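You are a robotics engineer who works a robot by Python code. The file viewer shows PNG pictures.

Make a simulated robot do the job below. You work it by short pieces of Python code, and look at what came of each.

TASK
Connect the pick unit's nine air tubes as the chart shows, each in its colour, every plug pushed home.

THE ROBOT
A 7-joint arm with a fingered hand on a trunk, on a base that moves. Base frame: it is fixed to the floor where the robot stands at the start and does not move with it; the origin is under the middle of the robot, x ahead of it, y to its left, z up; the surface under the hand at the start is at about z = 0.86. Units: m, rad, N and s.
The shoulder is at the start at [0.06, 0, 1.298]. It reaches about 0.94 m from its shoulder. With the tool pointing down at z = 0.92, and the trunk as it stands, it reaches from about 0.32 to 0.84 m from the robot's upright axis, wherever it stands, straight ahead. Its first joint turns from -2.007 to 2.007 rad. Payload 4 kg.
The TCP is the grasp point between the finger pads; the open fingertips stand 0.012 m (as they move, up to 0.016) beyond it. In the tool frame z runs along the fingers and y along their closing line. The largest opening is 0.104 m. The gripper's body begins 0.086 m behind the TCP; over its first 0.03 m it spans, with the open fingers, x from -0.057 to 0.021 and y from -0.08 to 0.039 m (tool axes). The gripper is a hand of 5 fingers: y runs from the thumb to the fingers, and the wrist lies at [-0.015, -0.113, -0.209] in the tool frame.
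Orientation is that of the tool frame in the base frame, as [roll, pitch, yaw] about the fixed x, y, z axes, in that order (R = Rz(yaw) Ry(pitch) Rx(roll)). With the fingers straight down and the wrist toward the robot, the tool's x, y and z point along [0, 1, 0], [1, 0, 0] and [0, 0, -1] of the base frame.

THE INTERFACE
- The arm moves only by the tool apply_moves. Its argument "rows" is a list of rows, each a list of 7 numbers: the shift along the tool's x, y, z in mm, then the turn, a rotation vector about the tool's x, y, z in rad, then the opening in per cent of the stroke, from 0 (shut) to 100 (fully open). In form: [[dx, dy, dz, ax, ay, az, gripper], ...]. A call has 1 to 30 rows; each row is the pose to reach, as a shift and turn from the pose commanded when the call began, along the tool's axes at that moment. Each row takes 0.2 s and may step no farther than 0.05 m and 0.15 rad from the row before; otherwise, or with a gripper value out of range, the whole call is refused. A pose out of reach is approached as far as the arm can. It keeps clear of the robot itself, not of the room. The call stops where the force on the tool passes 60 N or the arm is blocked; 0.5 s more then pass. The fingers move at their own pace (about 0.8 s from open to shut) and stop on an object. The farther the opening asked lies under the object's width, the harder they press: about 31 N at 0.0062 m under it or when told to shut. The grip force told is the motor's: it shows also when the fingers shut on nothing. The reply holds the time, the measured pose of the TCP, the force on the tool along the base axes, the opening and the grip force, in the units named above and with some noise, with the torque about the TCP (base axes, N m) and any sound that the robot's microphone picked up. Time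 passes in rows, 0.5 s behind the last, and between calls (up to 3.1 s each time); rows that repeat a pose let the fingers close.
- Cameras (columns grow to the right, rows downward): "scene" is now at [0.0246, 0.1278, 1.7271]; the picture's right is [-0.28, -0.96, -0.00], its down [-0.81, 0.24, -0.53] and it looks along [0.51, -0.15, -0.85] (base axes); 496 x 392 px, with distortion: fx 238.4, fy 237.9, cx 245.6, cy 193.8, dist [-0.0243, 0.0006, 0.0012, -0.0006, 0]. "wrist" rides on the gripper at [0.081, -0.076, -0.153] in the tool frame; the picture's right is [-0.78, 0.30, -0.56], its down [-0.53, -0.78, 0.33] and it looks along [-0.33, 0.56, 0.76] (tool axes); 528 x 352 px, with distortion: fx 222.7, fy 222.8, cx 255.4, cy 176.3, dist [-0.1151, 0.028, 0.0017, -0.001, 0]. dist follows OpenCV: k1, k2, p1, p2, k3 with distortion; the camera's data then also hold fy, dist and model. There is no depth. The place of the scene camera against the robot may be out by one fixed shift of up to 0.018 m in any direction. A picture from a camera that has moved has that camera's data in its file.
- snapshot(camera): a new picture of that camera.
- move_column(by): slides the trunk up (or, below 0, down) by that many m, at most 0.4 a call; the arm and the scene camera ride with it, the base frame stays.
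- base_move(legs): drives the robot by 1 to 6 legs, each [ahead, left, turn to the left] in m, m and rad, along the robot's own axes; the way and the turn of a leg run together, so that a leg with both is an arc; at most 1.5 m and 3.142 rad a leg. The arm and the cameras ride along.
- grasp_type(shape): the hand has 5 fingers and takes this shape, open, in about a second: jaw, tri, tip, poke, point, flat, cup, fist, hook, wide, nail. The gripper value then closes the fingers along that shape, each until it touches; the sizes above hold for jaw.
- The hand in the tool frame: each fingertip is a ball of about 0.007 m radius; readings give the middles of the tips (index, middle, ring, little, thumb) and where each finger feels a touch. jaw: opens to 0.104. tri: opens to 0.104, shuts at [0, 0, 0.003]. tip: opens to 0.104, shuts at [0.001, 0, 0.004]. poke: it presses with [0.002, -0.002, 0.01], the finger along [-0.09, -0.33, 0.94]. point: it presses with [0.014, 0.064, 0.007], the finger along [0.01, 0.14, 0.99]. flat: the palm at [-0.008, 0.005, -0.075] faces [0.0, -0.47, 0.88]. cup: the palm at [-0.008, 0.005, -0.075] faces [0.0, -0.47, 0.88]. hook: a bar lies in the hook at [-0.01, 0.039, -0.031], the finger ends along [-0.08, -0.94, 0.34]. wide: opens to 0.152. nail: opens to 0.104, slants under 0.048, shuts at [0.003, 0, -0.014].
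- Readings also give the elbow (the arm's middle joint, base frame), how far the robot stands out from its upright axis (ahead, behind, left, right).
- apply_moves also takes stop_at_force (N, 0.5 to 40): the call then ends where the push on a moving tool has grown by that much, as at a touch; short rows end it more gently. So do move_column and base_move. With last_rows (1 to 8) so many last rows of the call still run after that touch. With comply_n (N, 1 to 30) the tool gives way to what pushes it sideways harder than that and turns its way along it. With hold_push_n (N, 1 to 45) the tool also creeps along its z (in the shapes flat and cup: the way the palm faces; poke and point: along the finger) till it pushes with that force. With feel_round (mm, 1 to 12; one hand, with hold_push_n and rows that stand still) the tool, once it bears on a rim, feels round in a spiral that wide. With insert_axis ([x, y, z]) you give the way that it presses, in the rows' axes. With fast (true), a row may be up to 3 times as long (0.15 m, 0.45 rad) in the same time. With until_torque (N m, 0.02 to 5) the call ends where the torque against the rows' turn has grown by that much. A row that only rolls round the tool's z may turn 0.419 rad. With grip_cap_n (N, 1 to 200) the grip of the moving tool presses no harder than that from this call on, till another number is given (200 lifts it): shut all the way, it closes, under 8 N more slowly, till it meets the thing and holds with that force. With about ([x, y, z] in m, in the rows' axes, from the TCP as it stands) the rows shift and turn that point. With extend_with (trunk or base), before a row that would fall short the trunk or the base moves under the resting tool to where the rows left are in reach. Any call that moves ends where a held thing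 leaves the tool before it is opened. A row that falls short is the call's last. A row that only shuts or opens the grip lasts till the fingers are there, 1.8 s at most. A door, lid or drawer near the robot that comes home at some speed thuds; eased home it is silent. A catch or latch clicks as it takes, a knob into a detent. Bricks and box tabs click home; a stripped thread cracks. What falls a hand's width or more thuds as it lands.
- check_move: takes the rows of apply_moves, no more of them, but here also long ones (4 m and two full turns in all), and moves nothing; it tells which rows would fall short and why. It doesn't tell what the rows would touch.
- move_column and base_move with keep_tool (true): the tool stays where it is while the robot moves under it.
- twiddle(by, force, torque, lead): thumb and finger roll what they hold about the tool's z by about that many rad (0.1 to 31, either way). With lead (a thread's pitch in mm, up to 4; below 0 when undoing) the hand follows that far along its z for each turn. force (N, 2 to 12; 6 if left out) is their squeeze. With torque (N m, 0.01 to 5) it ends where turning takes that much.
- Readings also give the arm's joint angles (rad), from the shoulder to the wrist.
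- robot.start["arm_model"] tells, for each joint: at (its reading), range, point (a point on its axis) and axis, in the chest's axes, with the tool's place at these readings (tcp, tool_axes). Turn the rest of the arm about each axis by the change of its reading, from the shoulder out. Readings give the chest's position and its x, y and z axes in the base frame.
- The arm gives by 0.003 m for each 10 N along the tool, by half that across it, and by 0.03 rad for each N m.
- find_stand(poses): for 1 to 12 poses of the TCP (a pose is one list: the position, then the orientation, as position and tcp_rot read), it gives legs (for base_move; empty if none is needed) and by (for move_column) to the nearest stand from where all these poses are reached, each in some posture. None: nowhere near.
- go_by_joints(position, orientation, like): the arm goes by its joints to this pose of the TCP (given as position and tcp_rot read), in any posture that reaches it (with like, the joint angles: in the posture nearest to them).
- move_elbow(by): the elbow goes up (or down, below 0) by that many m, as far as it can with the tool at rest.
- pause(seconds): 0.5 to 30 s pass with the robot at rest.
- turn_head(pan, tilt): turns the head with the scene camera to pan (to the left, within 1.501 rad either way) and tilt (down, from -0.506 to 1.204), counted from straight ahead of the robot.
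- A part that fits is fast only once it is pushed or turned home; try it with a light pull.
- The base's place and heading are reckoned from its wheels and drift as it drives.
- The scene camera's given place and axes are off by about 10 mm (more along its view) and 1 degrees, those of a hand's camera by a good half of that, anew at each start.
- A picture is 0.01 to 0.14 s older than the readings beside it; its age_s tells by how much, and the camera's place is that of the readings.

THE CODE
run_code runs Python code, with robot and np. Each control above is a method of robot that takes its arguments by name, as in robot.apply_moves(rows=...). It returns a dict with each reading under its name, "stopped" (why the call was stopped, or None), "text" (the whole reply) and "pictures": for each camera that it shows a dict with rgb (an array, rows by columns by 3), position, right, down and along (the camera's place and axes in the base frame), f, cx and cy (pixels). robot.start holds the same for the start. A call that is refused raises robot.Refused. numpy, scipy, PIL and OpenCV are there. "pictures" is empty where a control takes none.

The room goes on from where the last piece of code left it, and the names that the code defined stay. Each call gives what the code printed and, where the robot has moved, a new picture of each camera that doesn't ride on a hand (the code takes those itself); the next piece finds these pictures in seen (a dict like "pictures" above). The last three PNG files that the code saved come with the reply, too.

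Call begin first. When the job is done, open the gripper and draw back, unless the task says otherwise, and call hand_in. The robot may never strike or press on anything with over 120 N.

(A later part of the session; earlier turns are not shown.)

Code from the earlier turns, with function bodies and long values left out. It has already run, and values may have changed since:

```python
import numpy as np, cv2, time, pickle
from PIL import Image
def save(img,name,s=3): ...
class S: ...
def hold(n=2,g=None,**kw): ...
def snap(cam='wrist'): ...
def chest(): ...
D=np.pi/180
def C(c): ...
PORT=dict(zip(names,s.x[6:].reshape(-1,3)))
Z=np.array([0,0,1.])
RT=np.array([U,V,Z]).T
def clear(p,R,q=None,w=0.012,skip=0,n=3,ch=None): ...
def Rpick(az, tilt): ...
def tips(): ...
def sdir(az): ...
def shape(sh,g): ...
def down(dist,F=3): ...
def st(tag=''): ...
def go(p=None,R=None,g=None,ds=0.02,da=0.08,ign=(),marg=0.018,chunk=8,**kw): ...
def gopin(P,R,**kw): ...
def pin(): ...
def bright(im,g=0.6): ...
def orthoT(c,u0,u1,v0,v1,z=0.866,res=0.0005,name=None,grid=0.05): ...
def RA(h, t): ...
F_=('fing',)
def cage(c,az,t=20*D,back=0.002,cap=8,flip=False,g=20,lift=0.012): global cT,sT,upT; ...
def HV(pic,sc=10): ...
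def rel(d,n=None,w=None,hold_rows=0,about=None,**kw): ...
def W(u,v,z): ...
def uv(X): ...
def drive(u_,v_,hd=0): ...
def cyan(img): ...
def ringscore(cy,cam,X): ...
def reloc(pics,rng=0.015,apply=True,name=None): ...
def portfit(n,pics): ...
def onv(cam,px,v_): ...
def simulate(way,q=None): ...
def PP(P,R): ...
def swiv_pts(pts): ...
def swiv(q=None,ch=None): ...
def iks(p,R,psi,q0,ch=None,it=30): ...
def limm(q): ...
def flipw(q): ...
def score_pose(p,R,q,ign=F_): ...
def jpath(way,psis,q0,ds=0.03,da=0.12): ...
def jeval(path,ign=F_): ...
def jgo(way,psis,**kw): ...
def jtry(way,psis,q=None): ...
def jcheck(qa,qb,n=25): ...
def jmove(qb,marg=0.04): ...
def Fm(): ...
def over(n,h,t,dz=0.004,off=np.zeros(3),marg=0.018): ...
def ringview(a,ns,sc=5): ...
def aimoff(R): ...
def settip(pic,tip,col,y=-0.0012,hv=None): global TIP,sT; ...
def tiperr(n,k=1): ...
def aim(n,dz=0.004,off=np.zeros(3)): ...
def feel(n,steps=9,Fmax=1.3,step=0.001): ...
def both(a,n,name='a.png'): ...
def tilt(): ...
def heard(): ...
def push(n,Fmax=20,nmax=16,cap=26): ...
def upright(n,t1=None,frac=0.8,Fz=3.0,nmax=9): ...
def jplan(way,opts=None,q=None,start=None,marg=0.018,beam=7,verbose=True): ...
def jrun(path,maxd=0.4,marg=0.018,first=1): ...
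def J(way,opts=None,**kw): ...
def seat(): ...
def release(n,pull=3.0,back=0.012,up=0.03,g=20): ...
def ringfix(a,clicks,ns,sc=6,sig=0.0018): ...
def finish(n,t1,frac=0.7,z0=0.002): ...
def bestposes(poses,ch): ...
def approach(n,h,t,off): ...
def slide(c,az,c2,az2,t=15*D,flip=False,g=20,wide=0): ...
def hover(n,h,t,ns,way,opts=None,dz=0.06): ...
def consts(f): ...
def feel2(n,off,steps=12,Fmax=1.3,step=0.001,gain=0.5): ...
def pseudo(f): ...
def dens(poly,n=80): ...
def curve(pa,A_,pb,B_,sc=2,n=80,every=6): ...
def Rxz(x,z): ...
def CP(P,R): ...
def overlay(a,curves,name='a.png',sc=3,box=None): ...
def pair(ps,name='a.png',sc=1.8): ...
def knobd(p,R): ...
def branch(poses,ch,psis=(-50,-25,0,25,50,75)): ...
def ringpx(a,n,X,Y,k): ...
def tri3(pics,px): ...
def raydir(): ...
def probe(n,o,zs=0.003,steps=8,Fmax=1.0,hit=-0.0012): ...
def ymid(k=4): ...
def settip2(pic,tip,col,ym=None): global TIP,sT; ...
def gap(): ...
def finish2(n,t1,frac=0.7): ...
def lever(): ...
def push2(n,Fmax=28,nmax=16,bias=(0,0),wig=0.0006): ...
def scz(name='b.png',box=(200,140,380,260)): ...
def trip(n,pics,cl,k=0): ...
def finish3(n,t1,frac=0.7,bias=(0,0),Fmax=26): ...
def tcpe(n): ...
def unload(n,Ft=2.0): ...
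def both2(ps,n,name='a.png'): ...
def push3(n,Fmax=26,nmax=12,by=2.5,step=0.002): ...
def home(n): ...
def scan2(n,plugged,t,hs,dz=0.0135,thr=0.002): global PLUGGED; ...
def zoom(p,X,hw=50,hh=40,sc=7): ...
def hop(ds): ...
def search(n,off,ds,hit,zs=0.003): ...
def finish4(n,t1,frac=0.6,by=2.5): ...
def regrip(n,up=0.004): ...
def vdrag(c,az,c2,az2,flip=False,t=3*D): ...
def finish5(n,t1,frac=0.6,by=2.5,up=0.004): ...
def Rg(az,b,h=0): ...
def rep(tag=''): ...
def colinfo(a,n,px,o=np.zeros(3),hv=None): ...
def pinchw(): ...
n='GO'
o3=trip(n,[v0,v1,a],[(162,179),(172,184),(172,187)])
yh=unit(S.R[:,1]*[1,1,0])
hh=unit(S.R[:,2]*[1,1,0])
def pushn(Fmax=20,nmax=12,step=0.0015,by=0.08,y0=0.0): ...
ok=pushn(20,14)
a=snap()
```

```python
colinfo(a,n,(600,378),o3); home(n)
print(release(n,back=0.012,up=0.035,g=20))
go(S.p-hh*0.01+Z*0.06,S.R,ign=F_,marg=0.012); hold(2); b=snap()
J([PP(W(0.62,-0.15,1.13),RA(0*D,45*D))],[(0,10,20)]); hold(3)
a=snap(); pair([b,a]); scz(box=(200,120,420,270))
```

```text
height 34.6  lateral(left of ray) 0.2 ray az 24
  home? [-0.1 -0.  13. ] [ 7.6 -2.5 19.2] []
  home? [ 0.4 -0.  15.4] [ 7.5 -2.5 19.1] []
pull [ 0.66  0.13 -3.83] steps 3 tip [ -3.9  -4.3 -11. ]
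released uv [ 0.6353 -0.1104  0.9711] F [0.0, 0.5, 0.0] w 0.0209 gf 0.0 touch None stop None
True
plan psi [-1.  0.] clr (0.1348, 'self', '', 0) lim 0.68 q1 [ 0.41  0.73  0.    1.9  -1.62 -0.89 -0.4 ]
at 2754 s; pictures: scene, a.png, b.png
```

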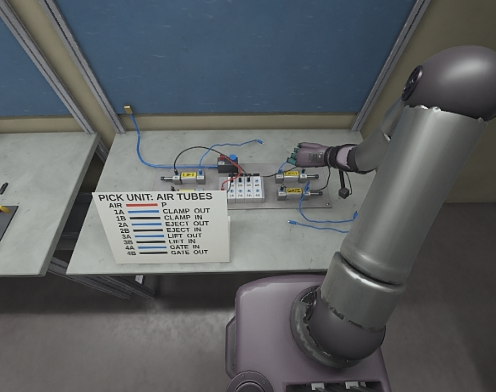

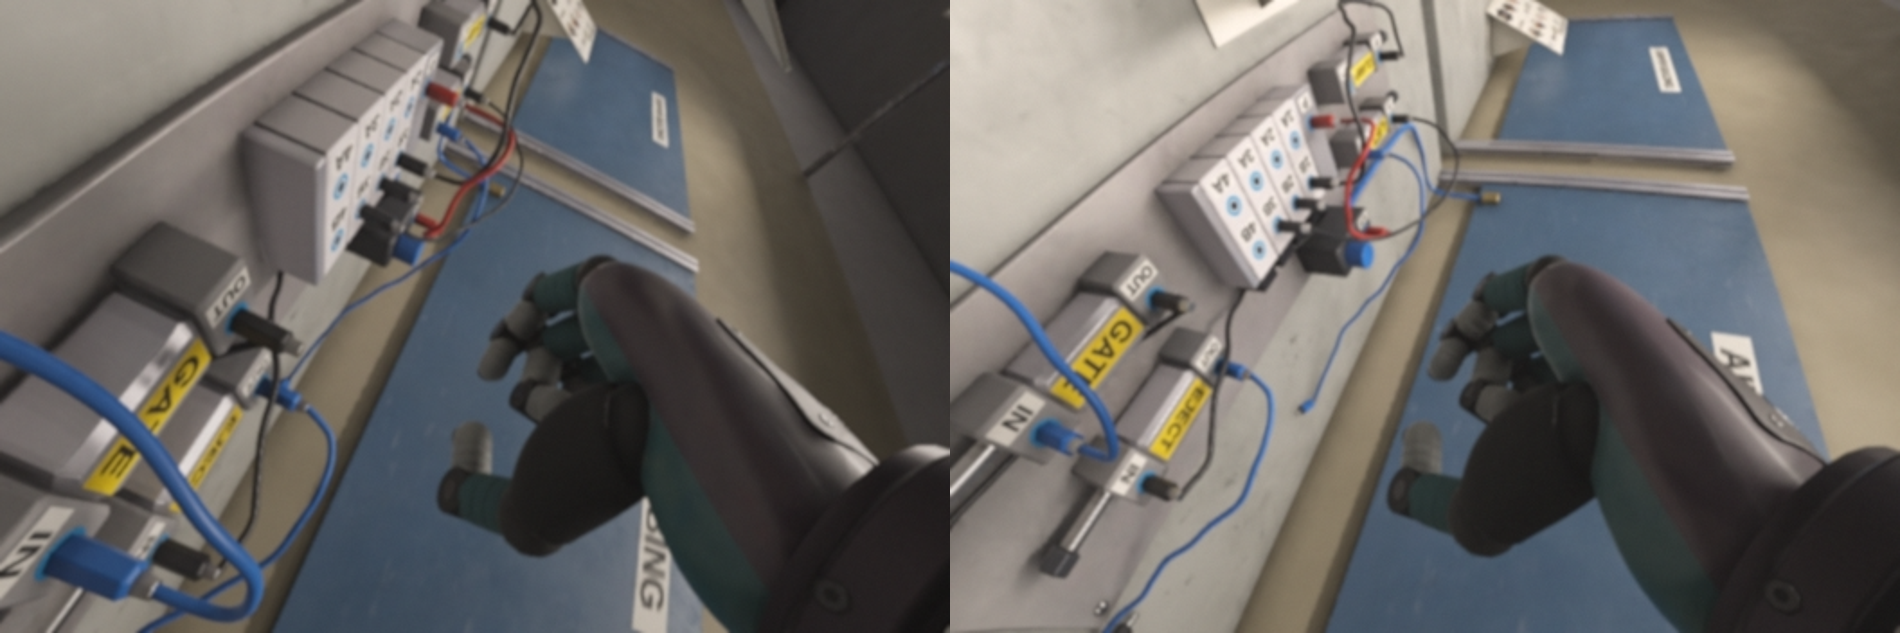

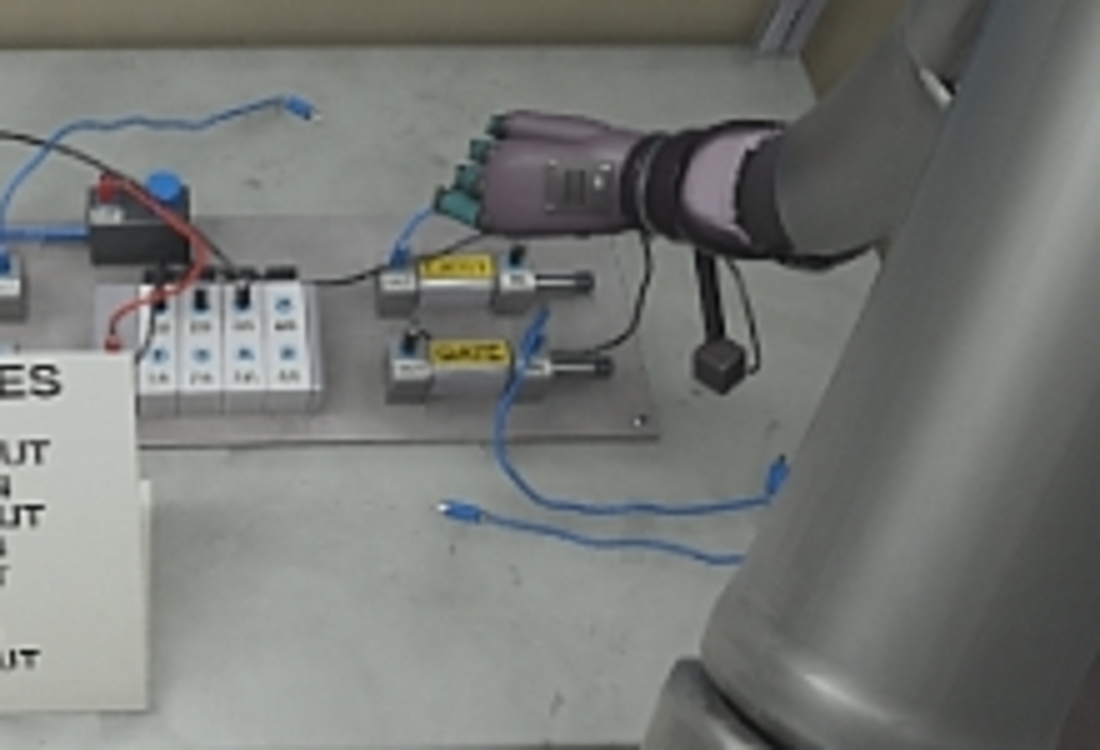

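```python
J([PP(W(0.58,-0.26,1.13),Rpick(120*D,0))])
drive(0.23,-0.17); print(uv(S.p),chest()[0])
J([PP(W(0.80,-0.38,1.02),Rpick(110*D,5*D))]); hold(3)
a1=snap(); save(a1['rgb'],'a.png',2)
orthoT(C(a1),0.66,1.0,-0.52,-0.15,res=0.0004,name='b.png',grid=0.02)
```

```text
plan psi [ -1. -25.] clr (0.1696, 'self', '', 9) lim 0.74 q1 [ 0.06  0.78 -0.64  1.8  -1.68 -0.97  1.02]
base (array([ 0.224 , -0.1749]), np.float64(-0.01147895813780106)) None
[ 0.7441 -0.333   1.115 ] [ 0.2592 -0.125   1.3267]
plan psi [-25. -25.] clr (0.1257, 'self', '', 3) lim 0.92 q1 [ 0.26  1.12 -0.47  1.48 -1.56 -0.89  1.14]
at 2764 s; pictures: scene, a.png, b.png
```

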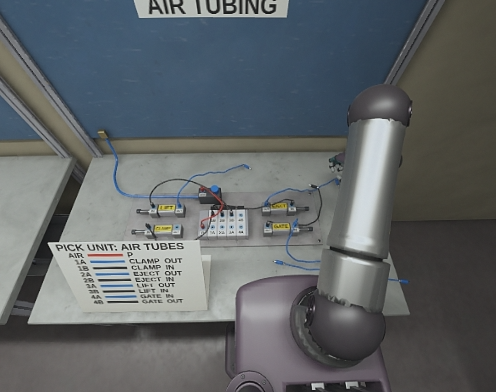

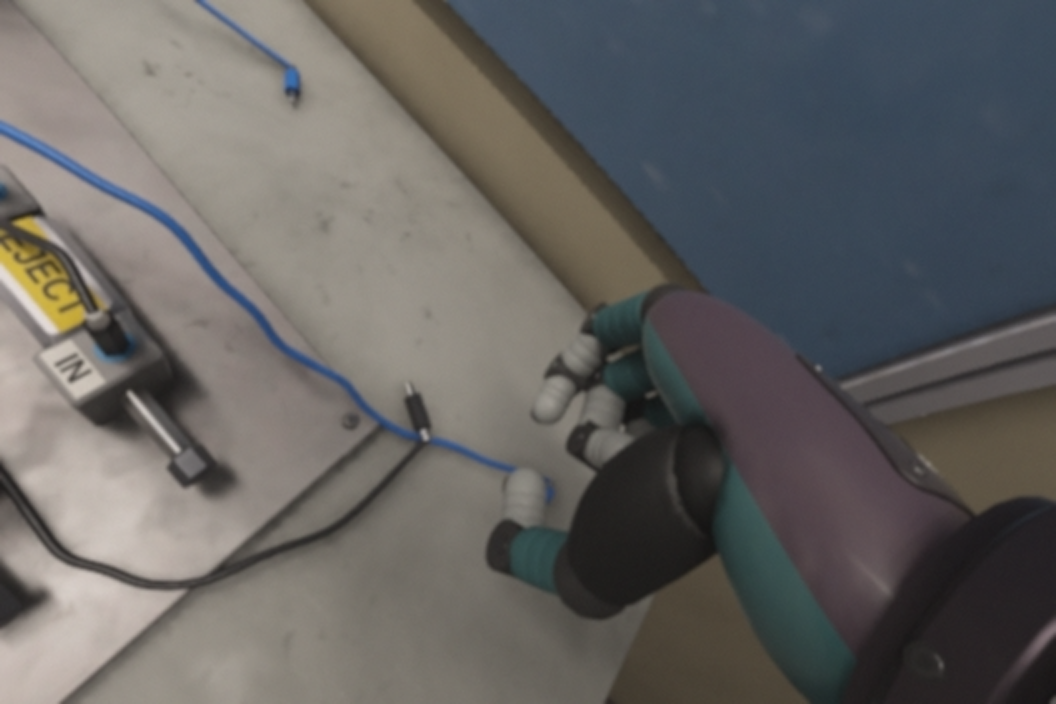

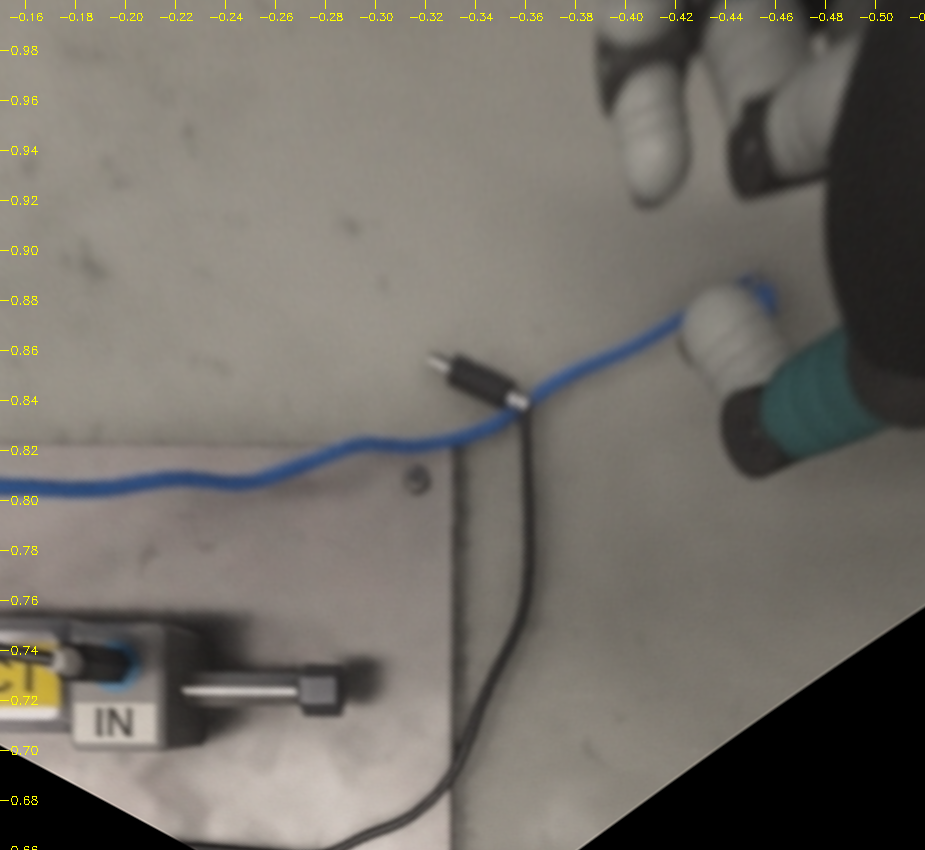

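```python
slide(W(0.8505,-0.338,0.866),62*D,W(0.897,-0.333,0.866),12*D,t=8*D,flip=False,g=16)
gopin(W(0.875,-0.345,0.95),Rpick(20*D,12*D),ign=F_); hold(3); print(S.q,swiv()/D)
a1=snap(); save(a1['rgb'],'a.png',2)
orthoT(C(a1),0.66,1.0,-0.52,-0.15,res=0.0004,name='b.png',grid=0.02); scz('c.png',box=(250,140,400,250))
```

```text
down: z 0.8721 stopped None
slide uv [ 0.8516 -0.3368  0.8722] F [0.19, -0.14, 0.74] w 0.0104 gf 4.0 touch [[-0.0007, 0.0066, 0.0054], None, None, None, [-0.0022, -0.0073, 0.0064]] stop None
slid uv [ 0.8952 -0.333   0.8734] F [-0.9, -0.4, 1.6] w 0.0085 gf 4.2 touch [[-0.0006, 0.0067, 0.0054], None, None, None, [-0.0015, -0.0058, 0.0057]] stop None
[-0.26   1.314 -0.63   1.431  0.033  0.122  1.435] -37.03138431457218
at 2786 s; pictures: scene, a.png, b.png, c.png
```

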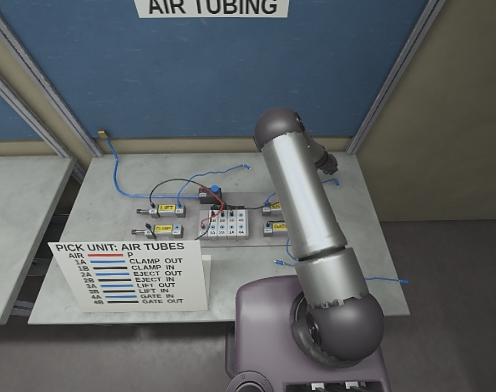

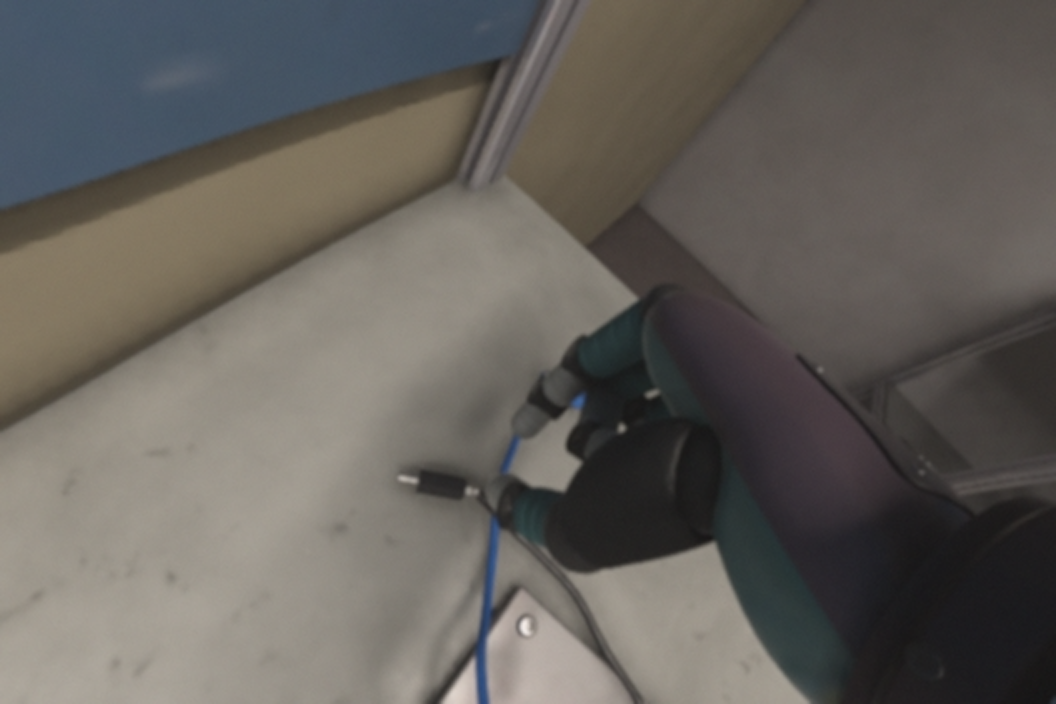

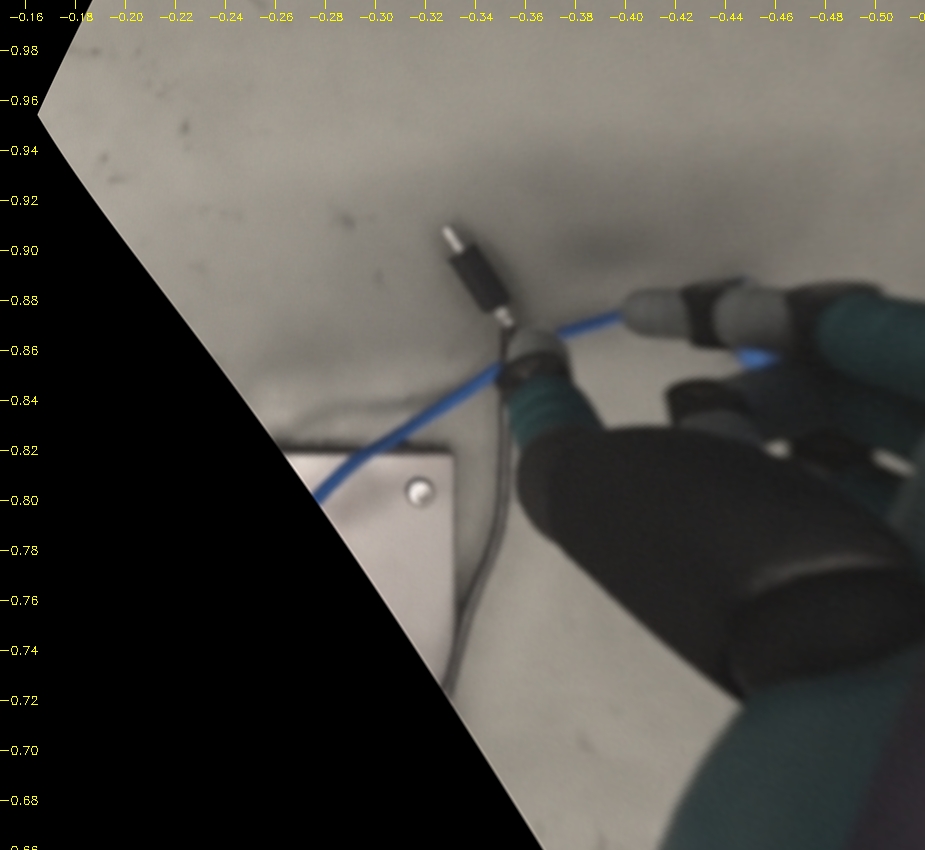

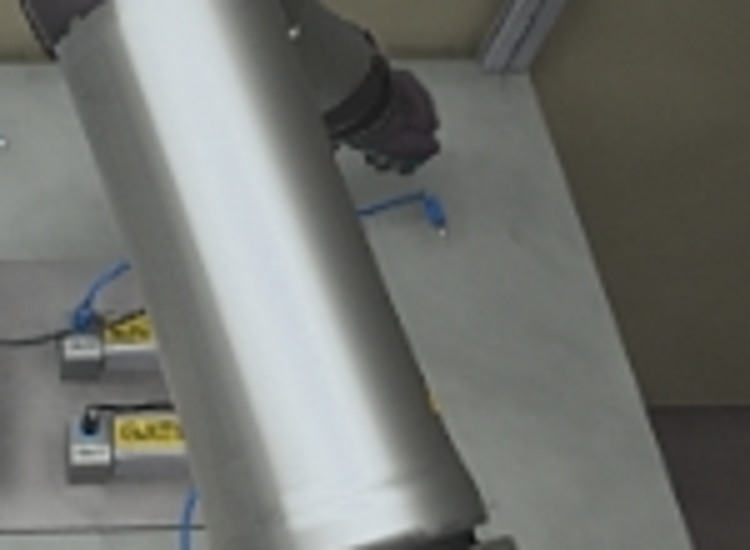

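```python
c=W(0.888,-0.341,0.866); az=33*D; R=Rpick(az,14*D)
shape('nail',20)
branch([PP(c,R),PP(W(0.8,-0.39,1.05),Rpick(60*D,14*D))],chest(),psis=(-70,-50,-35,-20,0,20))
gopin(c+Z*0.04+sdir(az)*0.035,R,ign=F_); hold(3); b=snap()
gopin(c+Z*0.035-sdir(az)*0.025,R,ign=F_); hold(3); a=snap(); print(S.q,swiv()/D)
pair([b,a]); orthoT(C(a),0.83,0.94,-0.40,-0.28,res=0.00015,name='c.png',grid=0.01)
```

```text
-70:0.16/0.74(-1.0,-0.3,2.8) -50:0.63/0.56(-0.8,-0.2,2.4) -35:1.16/-0.26(-0.0,-0.1,1.3) -20:1.21/0.12(0.8,-0.2,0.3) 0:1.21/0.09(1.0,-0.3,-0.2) 20:1.21/0.35(1.0,-0.5,-0.5)
  -70:0.91/0.61(-0.9,-1.0,2.0) -50:0.91/0.71(-1.0,-0.8,1.8) -35:0.91/0.76(-1.0,-0.6,1.6) -20:0.91/0.77(-1.0,-0.5,1.4) 0:0.91/0.58(-0.9,-0.2,1.0) 20:0.91/0.00(0.3,-0.2,-0.4)
[-0.096  1.421 -0.496  1.391 -0.065 -0.166  1.283] -31.691469284721208
at 2794 s; pictures: scene, a.png, c.png
```

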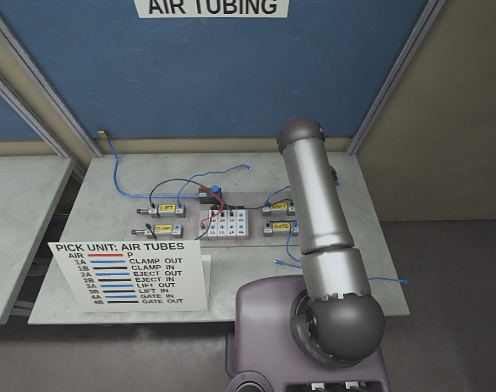

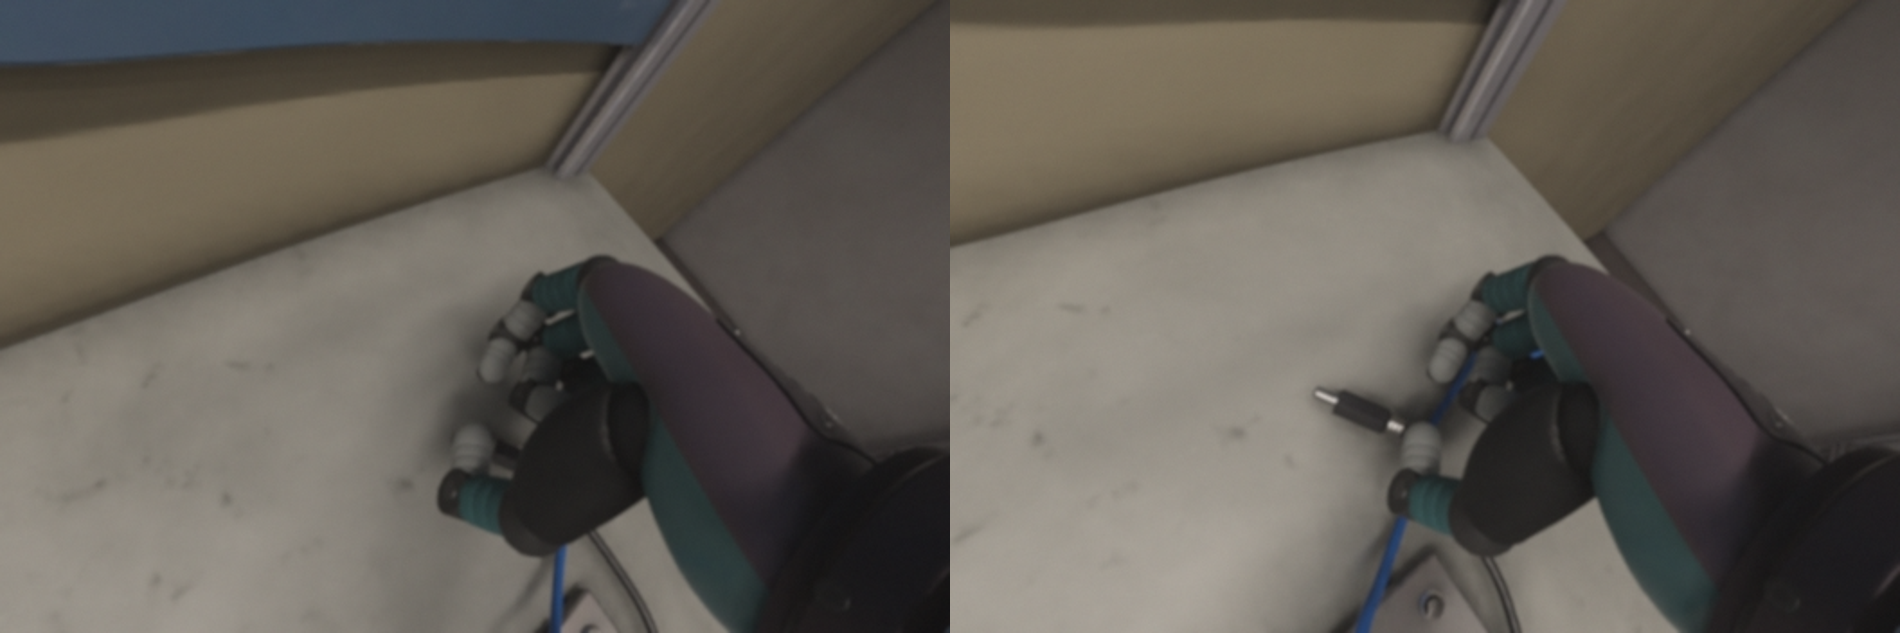

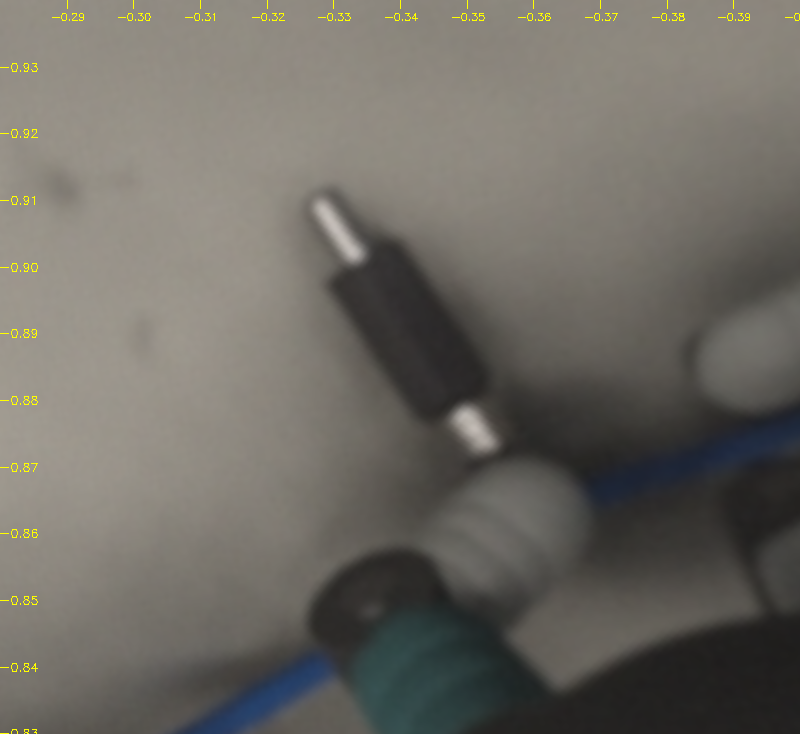

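```python
gopin(c+Z*0.05-sdir(az)*0.065,R,ign=F_); hold(3); b=snap()
save(b['rgb'],'a.png',2); orthoT(C(b),0.80,0.93,-0.42,-0.28,res=0.00018,name='b.png',grid=0.01)
```

```text
at 2796 s; pictures: scene, a.png, b.png
```

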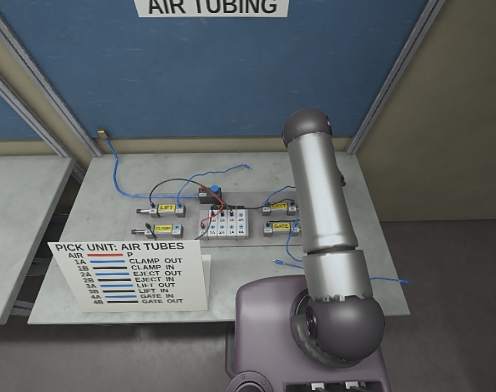

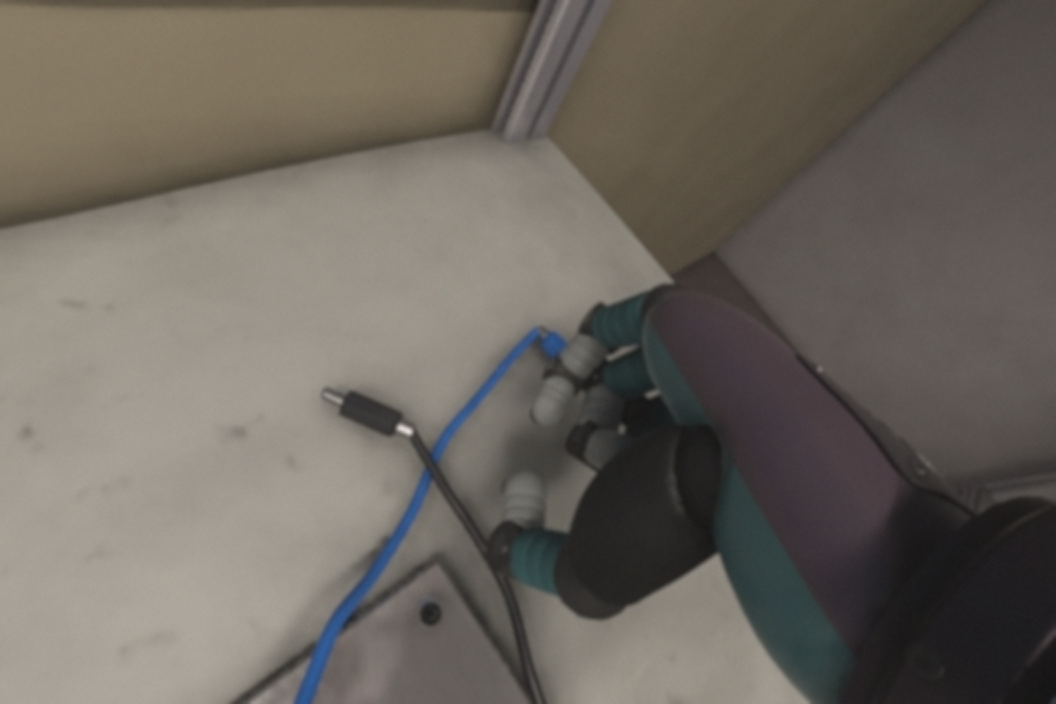

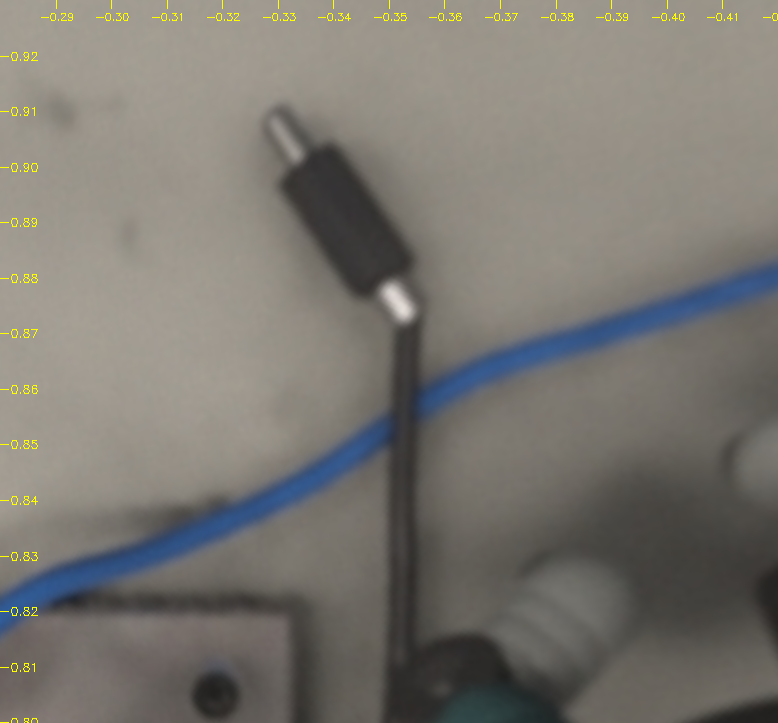

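```python
c=W(0.890,-0.3415,0.866)
cage(c,33*D,t=14*D,back=0.002); seat(); tips()
hold(1,0,grip_cap_n=22); gopin(pin()+Z*0.04+RT@np.array([-0.012,-0.006,0]),S.R,ign=F_,ds=0.012); hold(3); st(); tips(); print(S.q,swiv()/D)
a=snap(); save(a['rgb'],'a.png',2); HV(a).save('b.png')
```

```text
down: z 0.8533 stopped [None, None, None, None, [-0.0012, -0.0203, -0.0062]]
  pin z 0.8676956010114646 [None, None, None, None, [-0.0016, -0.0206, -0.0088]]
shut uv [ 0.8899 -0.3428  0.8525] F [-0.25, -0.03, 2.47] w 0.0104 gf 2.7 touch [[0.0016, 0.0088, -0.0136], None, None, None, [0.0011, -0.01, -0.0108]] stop None
up uv [ 0.8883 -0.341   0.8632] F [-0.01, 0.09, -0.11] w 0.0079 gf 3.7 touch [[0.0028, 0.0059, -0.0153], None, None, None, [0.0024, -0.0086, -0.013]] stop None
seated uv [ 0.8883 -0.341   0.8632] F [0.22, 0.01, -0.25] w 0.0069 gf 6.9 touch [[0.0039, 0.0048, -0.0145], None, None, None, [0.0029, -0.0082, -0.0131]] stop None
  tips [0.004, 0.0102, -0.0151] [0.0028, -0.013, -0.0154]
 uv [ 0.8768 -0.3479  0.9014] F [-0.01, 0.04, -0.29] w 0.0066 gf 9.8 touch [[0.0031, 0.0055, -0.0145], None, None, None, [0.0037, -0.0068, -0.0137]] stop None
  tips [0.0023, 0.0096, -0.0129] [0.0028, -0.013, -0.0154]
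[-0.113  1.384 -0.499  1.398 -0.089 -0.127  1.302] -31.120073752197715
at 2813 s; pictures: scene, a.png, b.png
```

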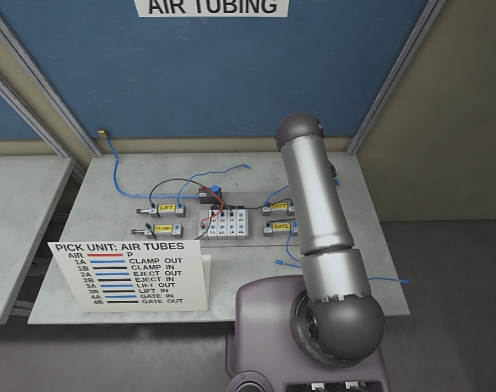

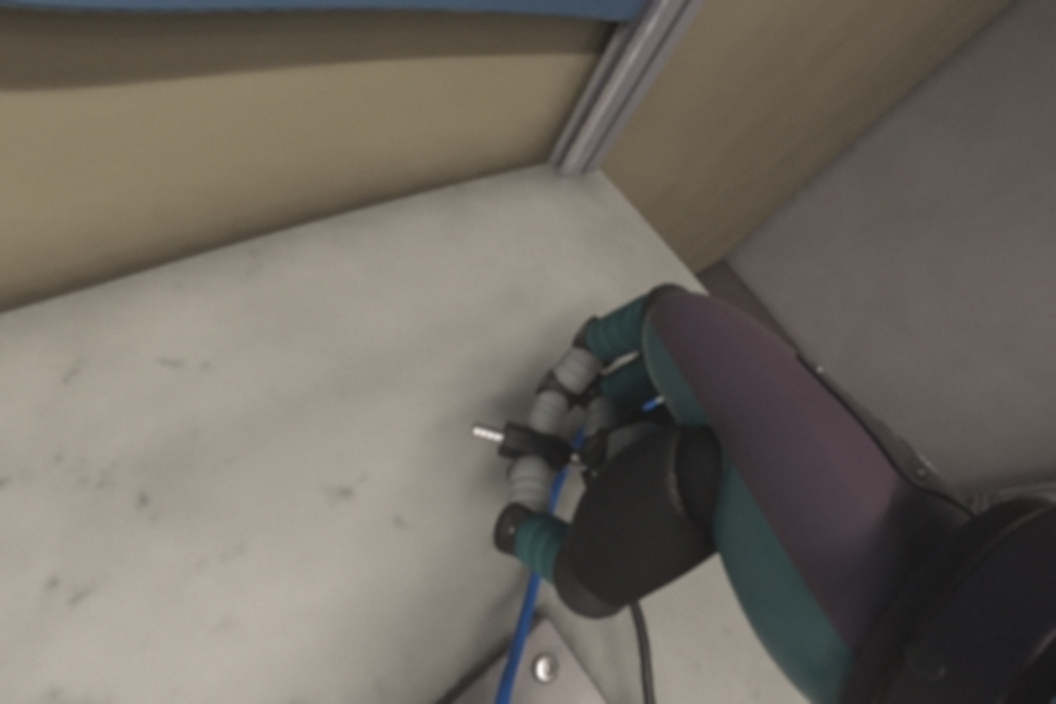

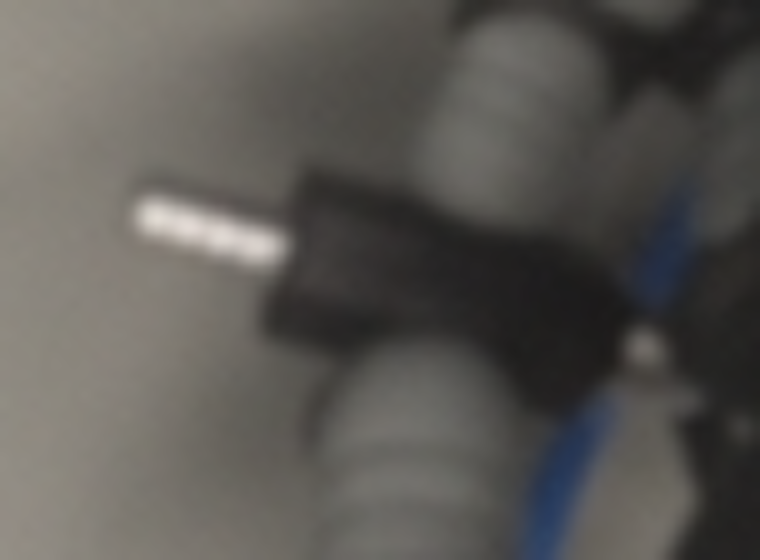

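```python
settip2(a,(128,205),(665,370))
way=[PP(W(0.80,-0.39,1.03),Rpick(50*D,14*D)),PP(W(0.73,-0.39,1.13),Rpick(85*D,14*D)),PP(W(0.71,-0.32,1.22),Rg(125,12))]
for p,R in way: print(np.linalg.norm(p-(PORT['GO']+Z*0.036)).round(3))
J(way,[(-35,-25),(-35,-25),(-35,-25,-10)]); hold(3); st(); print(S.q)
a=snap(); save(a['rgb'],'a.png',2); scz(box=(230,130,400,260))
```

```text
ym -0.0017 TIP [ 0.0245 -0.0014 -0.0003] theta 55.6 len 0.0423 axis z -0.0151
0.331
0.338
0.342
plan psi [-31. -35. -35. -25.] clr (0.099, 'self', '', 0) lim 0.68 q1 [-0.08  0.56 -0.89  1.98 -1.63 -1.14  0.83]
 uv [ 0.715  -0.3221  1.2055] F [-0.03, 0.09, -0.01] w 0.0054 gf 9.6 touch [[0.0033, 0.0054, -0.0118], None, None, None, [0.0042, -0.0077, -0.0149]] stop None
[-0.091  0.565 -0.892  1.979 -1.628 -1.145  0.831]
at 2825 s; pictures: scene, a.png, b.png
```

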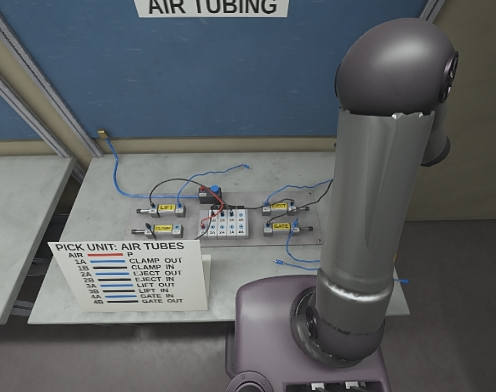

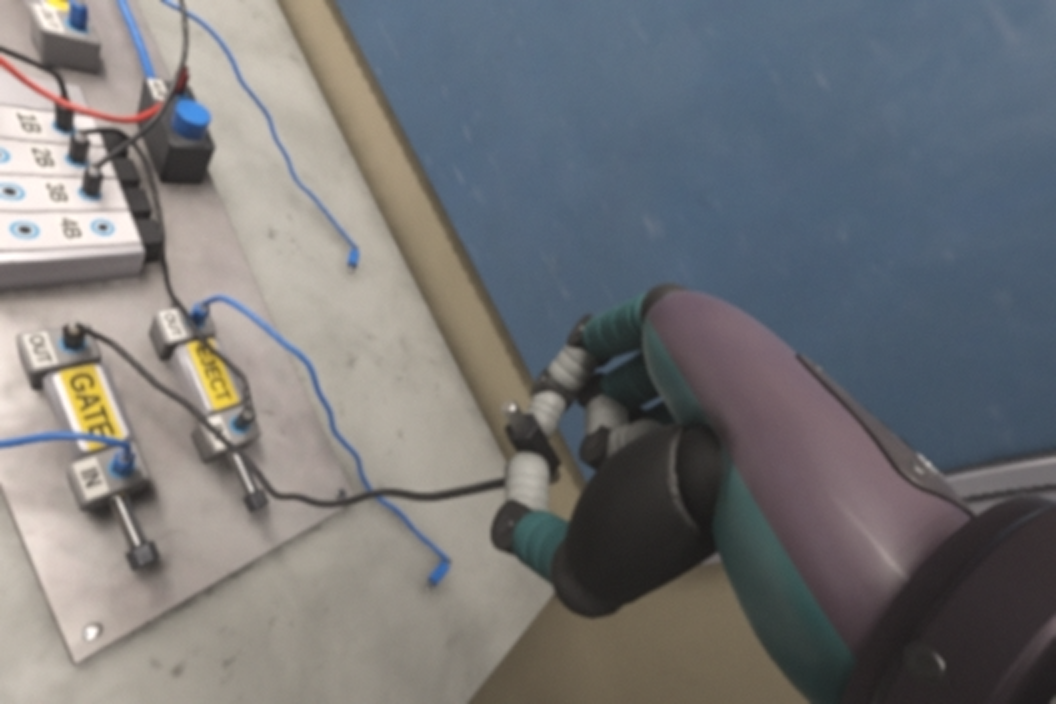

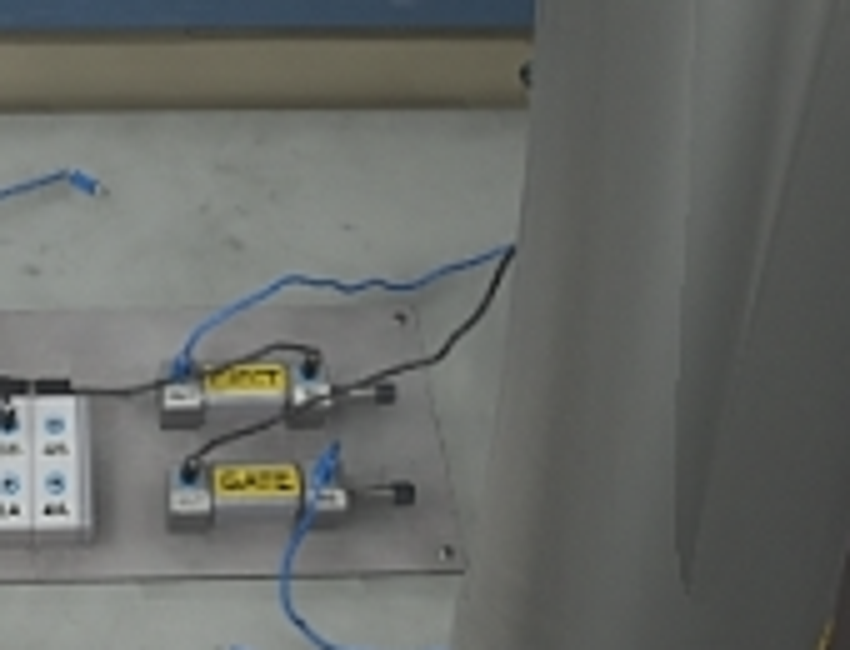

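```python
hv=HV(a); Image.fromarray(bright(hv.im)).save('b.png'); tips(); print(gap())
```

```text
tips [0.004, 0.0086, -0.0133] [0.0036, -0.0118, -0.0149]
0.020466558088745652
at 2825 s; pictures: b.png
```

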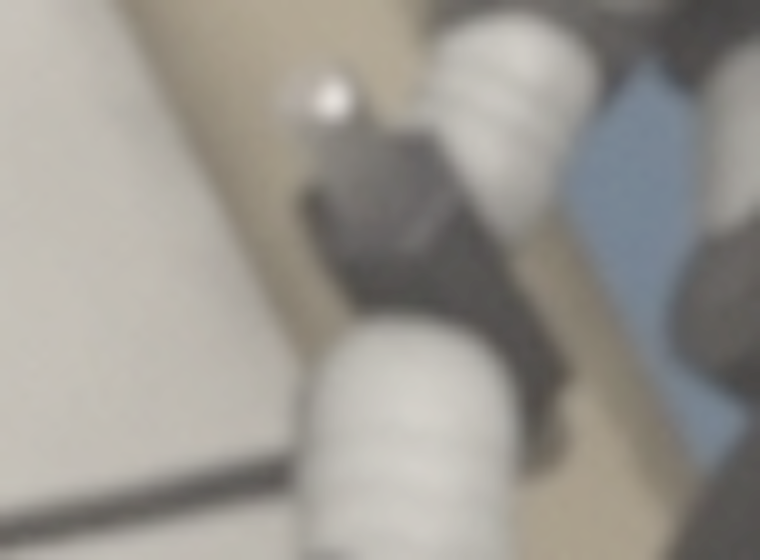

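```python
way=[PP(W(0.72,-0.42,1.13),Rpick(80*D,14*D)),PP(W(0.735,-0.44,1.0),Rpick(35*D,14*D)),PP(W(0.745,-0.44,0.915),Rpick(0*D,14*D))]
for p,R in way: print(np.linalg.norm(p-(PORT['GO']+Z*0.036)).round(3))
J(way,[(-35,-25),(-40,-30,-20),(-50,-40,-30,-20,-10)]); hold(3); st(); print(S.q)
a=snap(); save(a['rgb'],'a.png',2); Image.fromarray(bright(HV(a).im)).save('b.png')
```

```text
0.361
0.346
0.352
plan psi [-25. -35. -20. -10.] clr (0.1079, 'self', '', 17) lim 0.69 q1 [ 0.23  1.25 -0.16  1.63  1.27 -0.43  0.07]
 uv [ 0.7466 -0.4399  0.9002] F [-0.38, 0.07, 0.15] w 0.0058 gf 10.0 touch [[0.0036, 0.0044, -0.0144], None, None, None, [0.0031, -0.0071, -0.0152]] stop None
[ 0.222  1.248 -0.169  1.635  1.264 -0.426  0.082]
at 2840 s; pictures: scene, a.png, b.png
```

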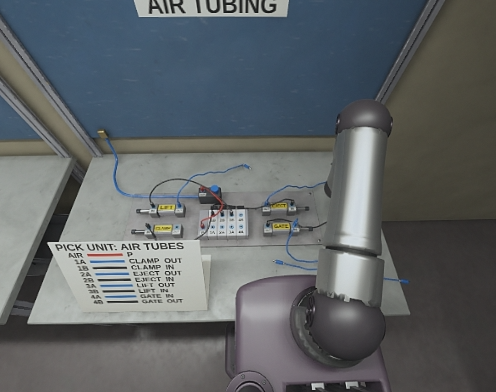

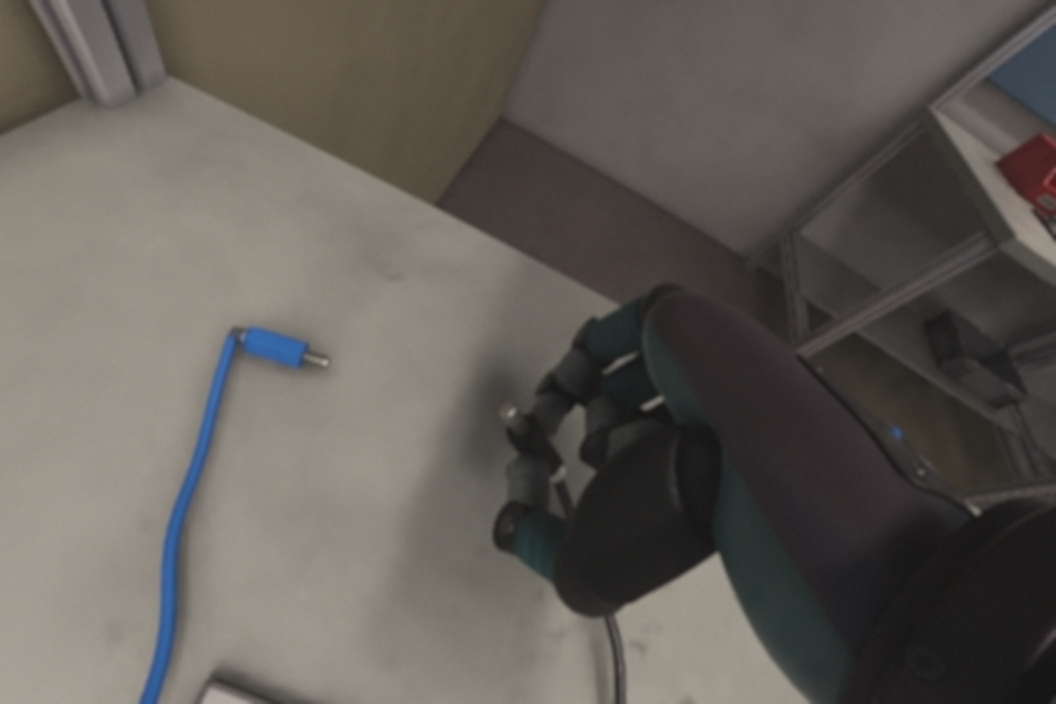

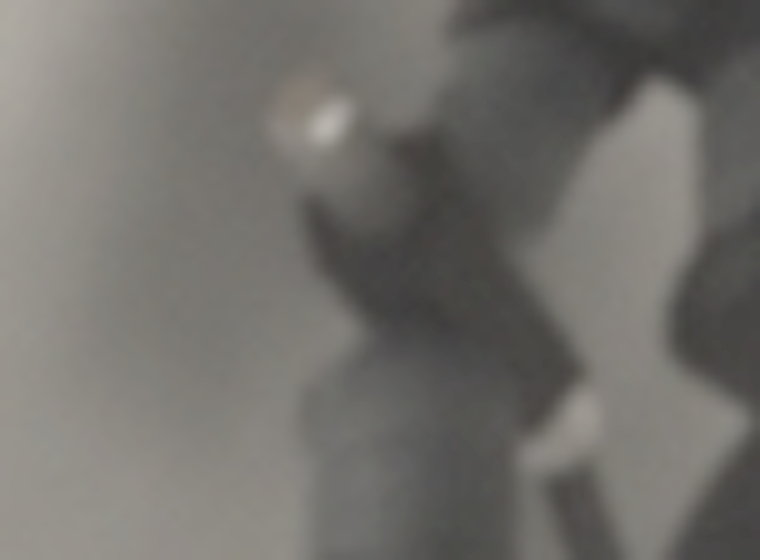

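```python
gopin(W(0.75,-0.44,0.889),S.R,ign=F_,ds=0.008)
gopin(W(0.772,-0.44,0.873),S.R,ign=F_,ds=0.004,stop_at_force=5); st()
down(0.01,2.0); hold(3); st(); b=snap()
hold(5,20); hold(3); b2=snap()
rel(Z*0.02,n=3); gopin(pin()+Z*0.015-RT@np.array([0.03,0,0]),S.R,ign=F_); hold(3); a=snap()
both2([b,b2],'4B'); save(a['rgb'],'b.png',2); orthoT(C(a),0.71,0.84,-0.51,-0.37,res=0.00018,name='c.png',grid=0.01)
```

```text
uv [ 0.7727 -0.4398  0.8566] F [-1.3, -0.5, 0.6] w 0.0048 gf 9.5 touch [[0.0031, 0.0059, -0.0131], None, None, None, [0.0033, -0.0065, -0.0147]] stop None
down: z 0.8565 stopped [[0.0044, 0.0066, -0.0144], None, None, None, [0.0045, -0.0063, -0.0147]]
 uv [ 0.7729 -0.4396  0.8567] F [-0.03, 0.01, 1.11] w 0.0059 gf 9.7 touch [[0.0036, 0.0056, -0.0147], None, None, None, [0.0044, -0.0057, -0.0148]] stop None
at 2851 s; pictures: scene, a.png, b.png, c.png
```

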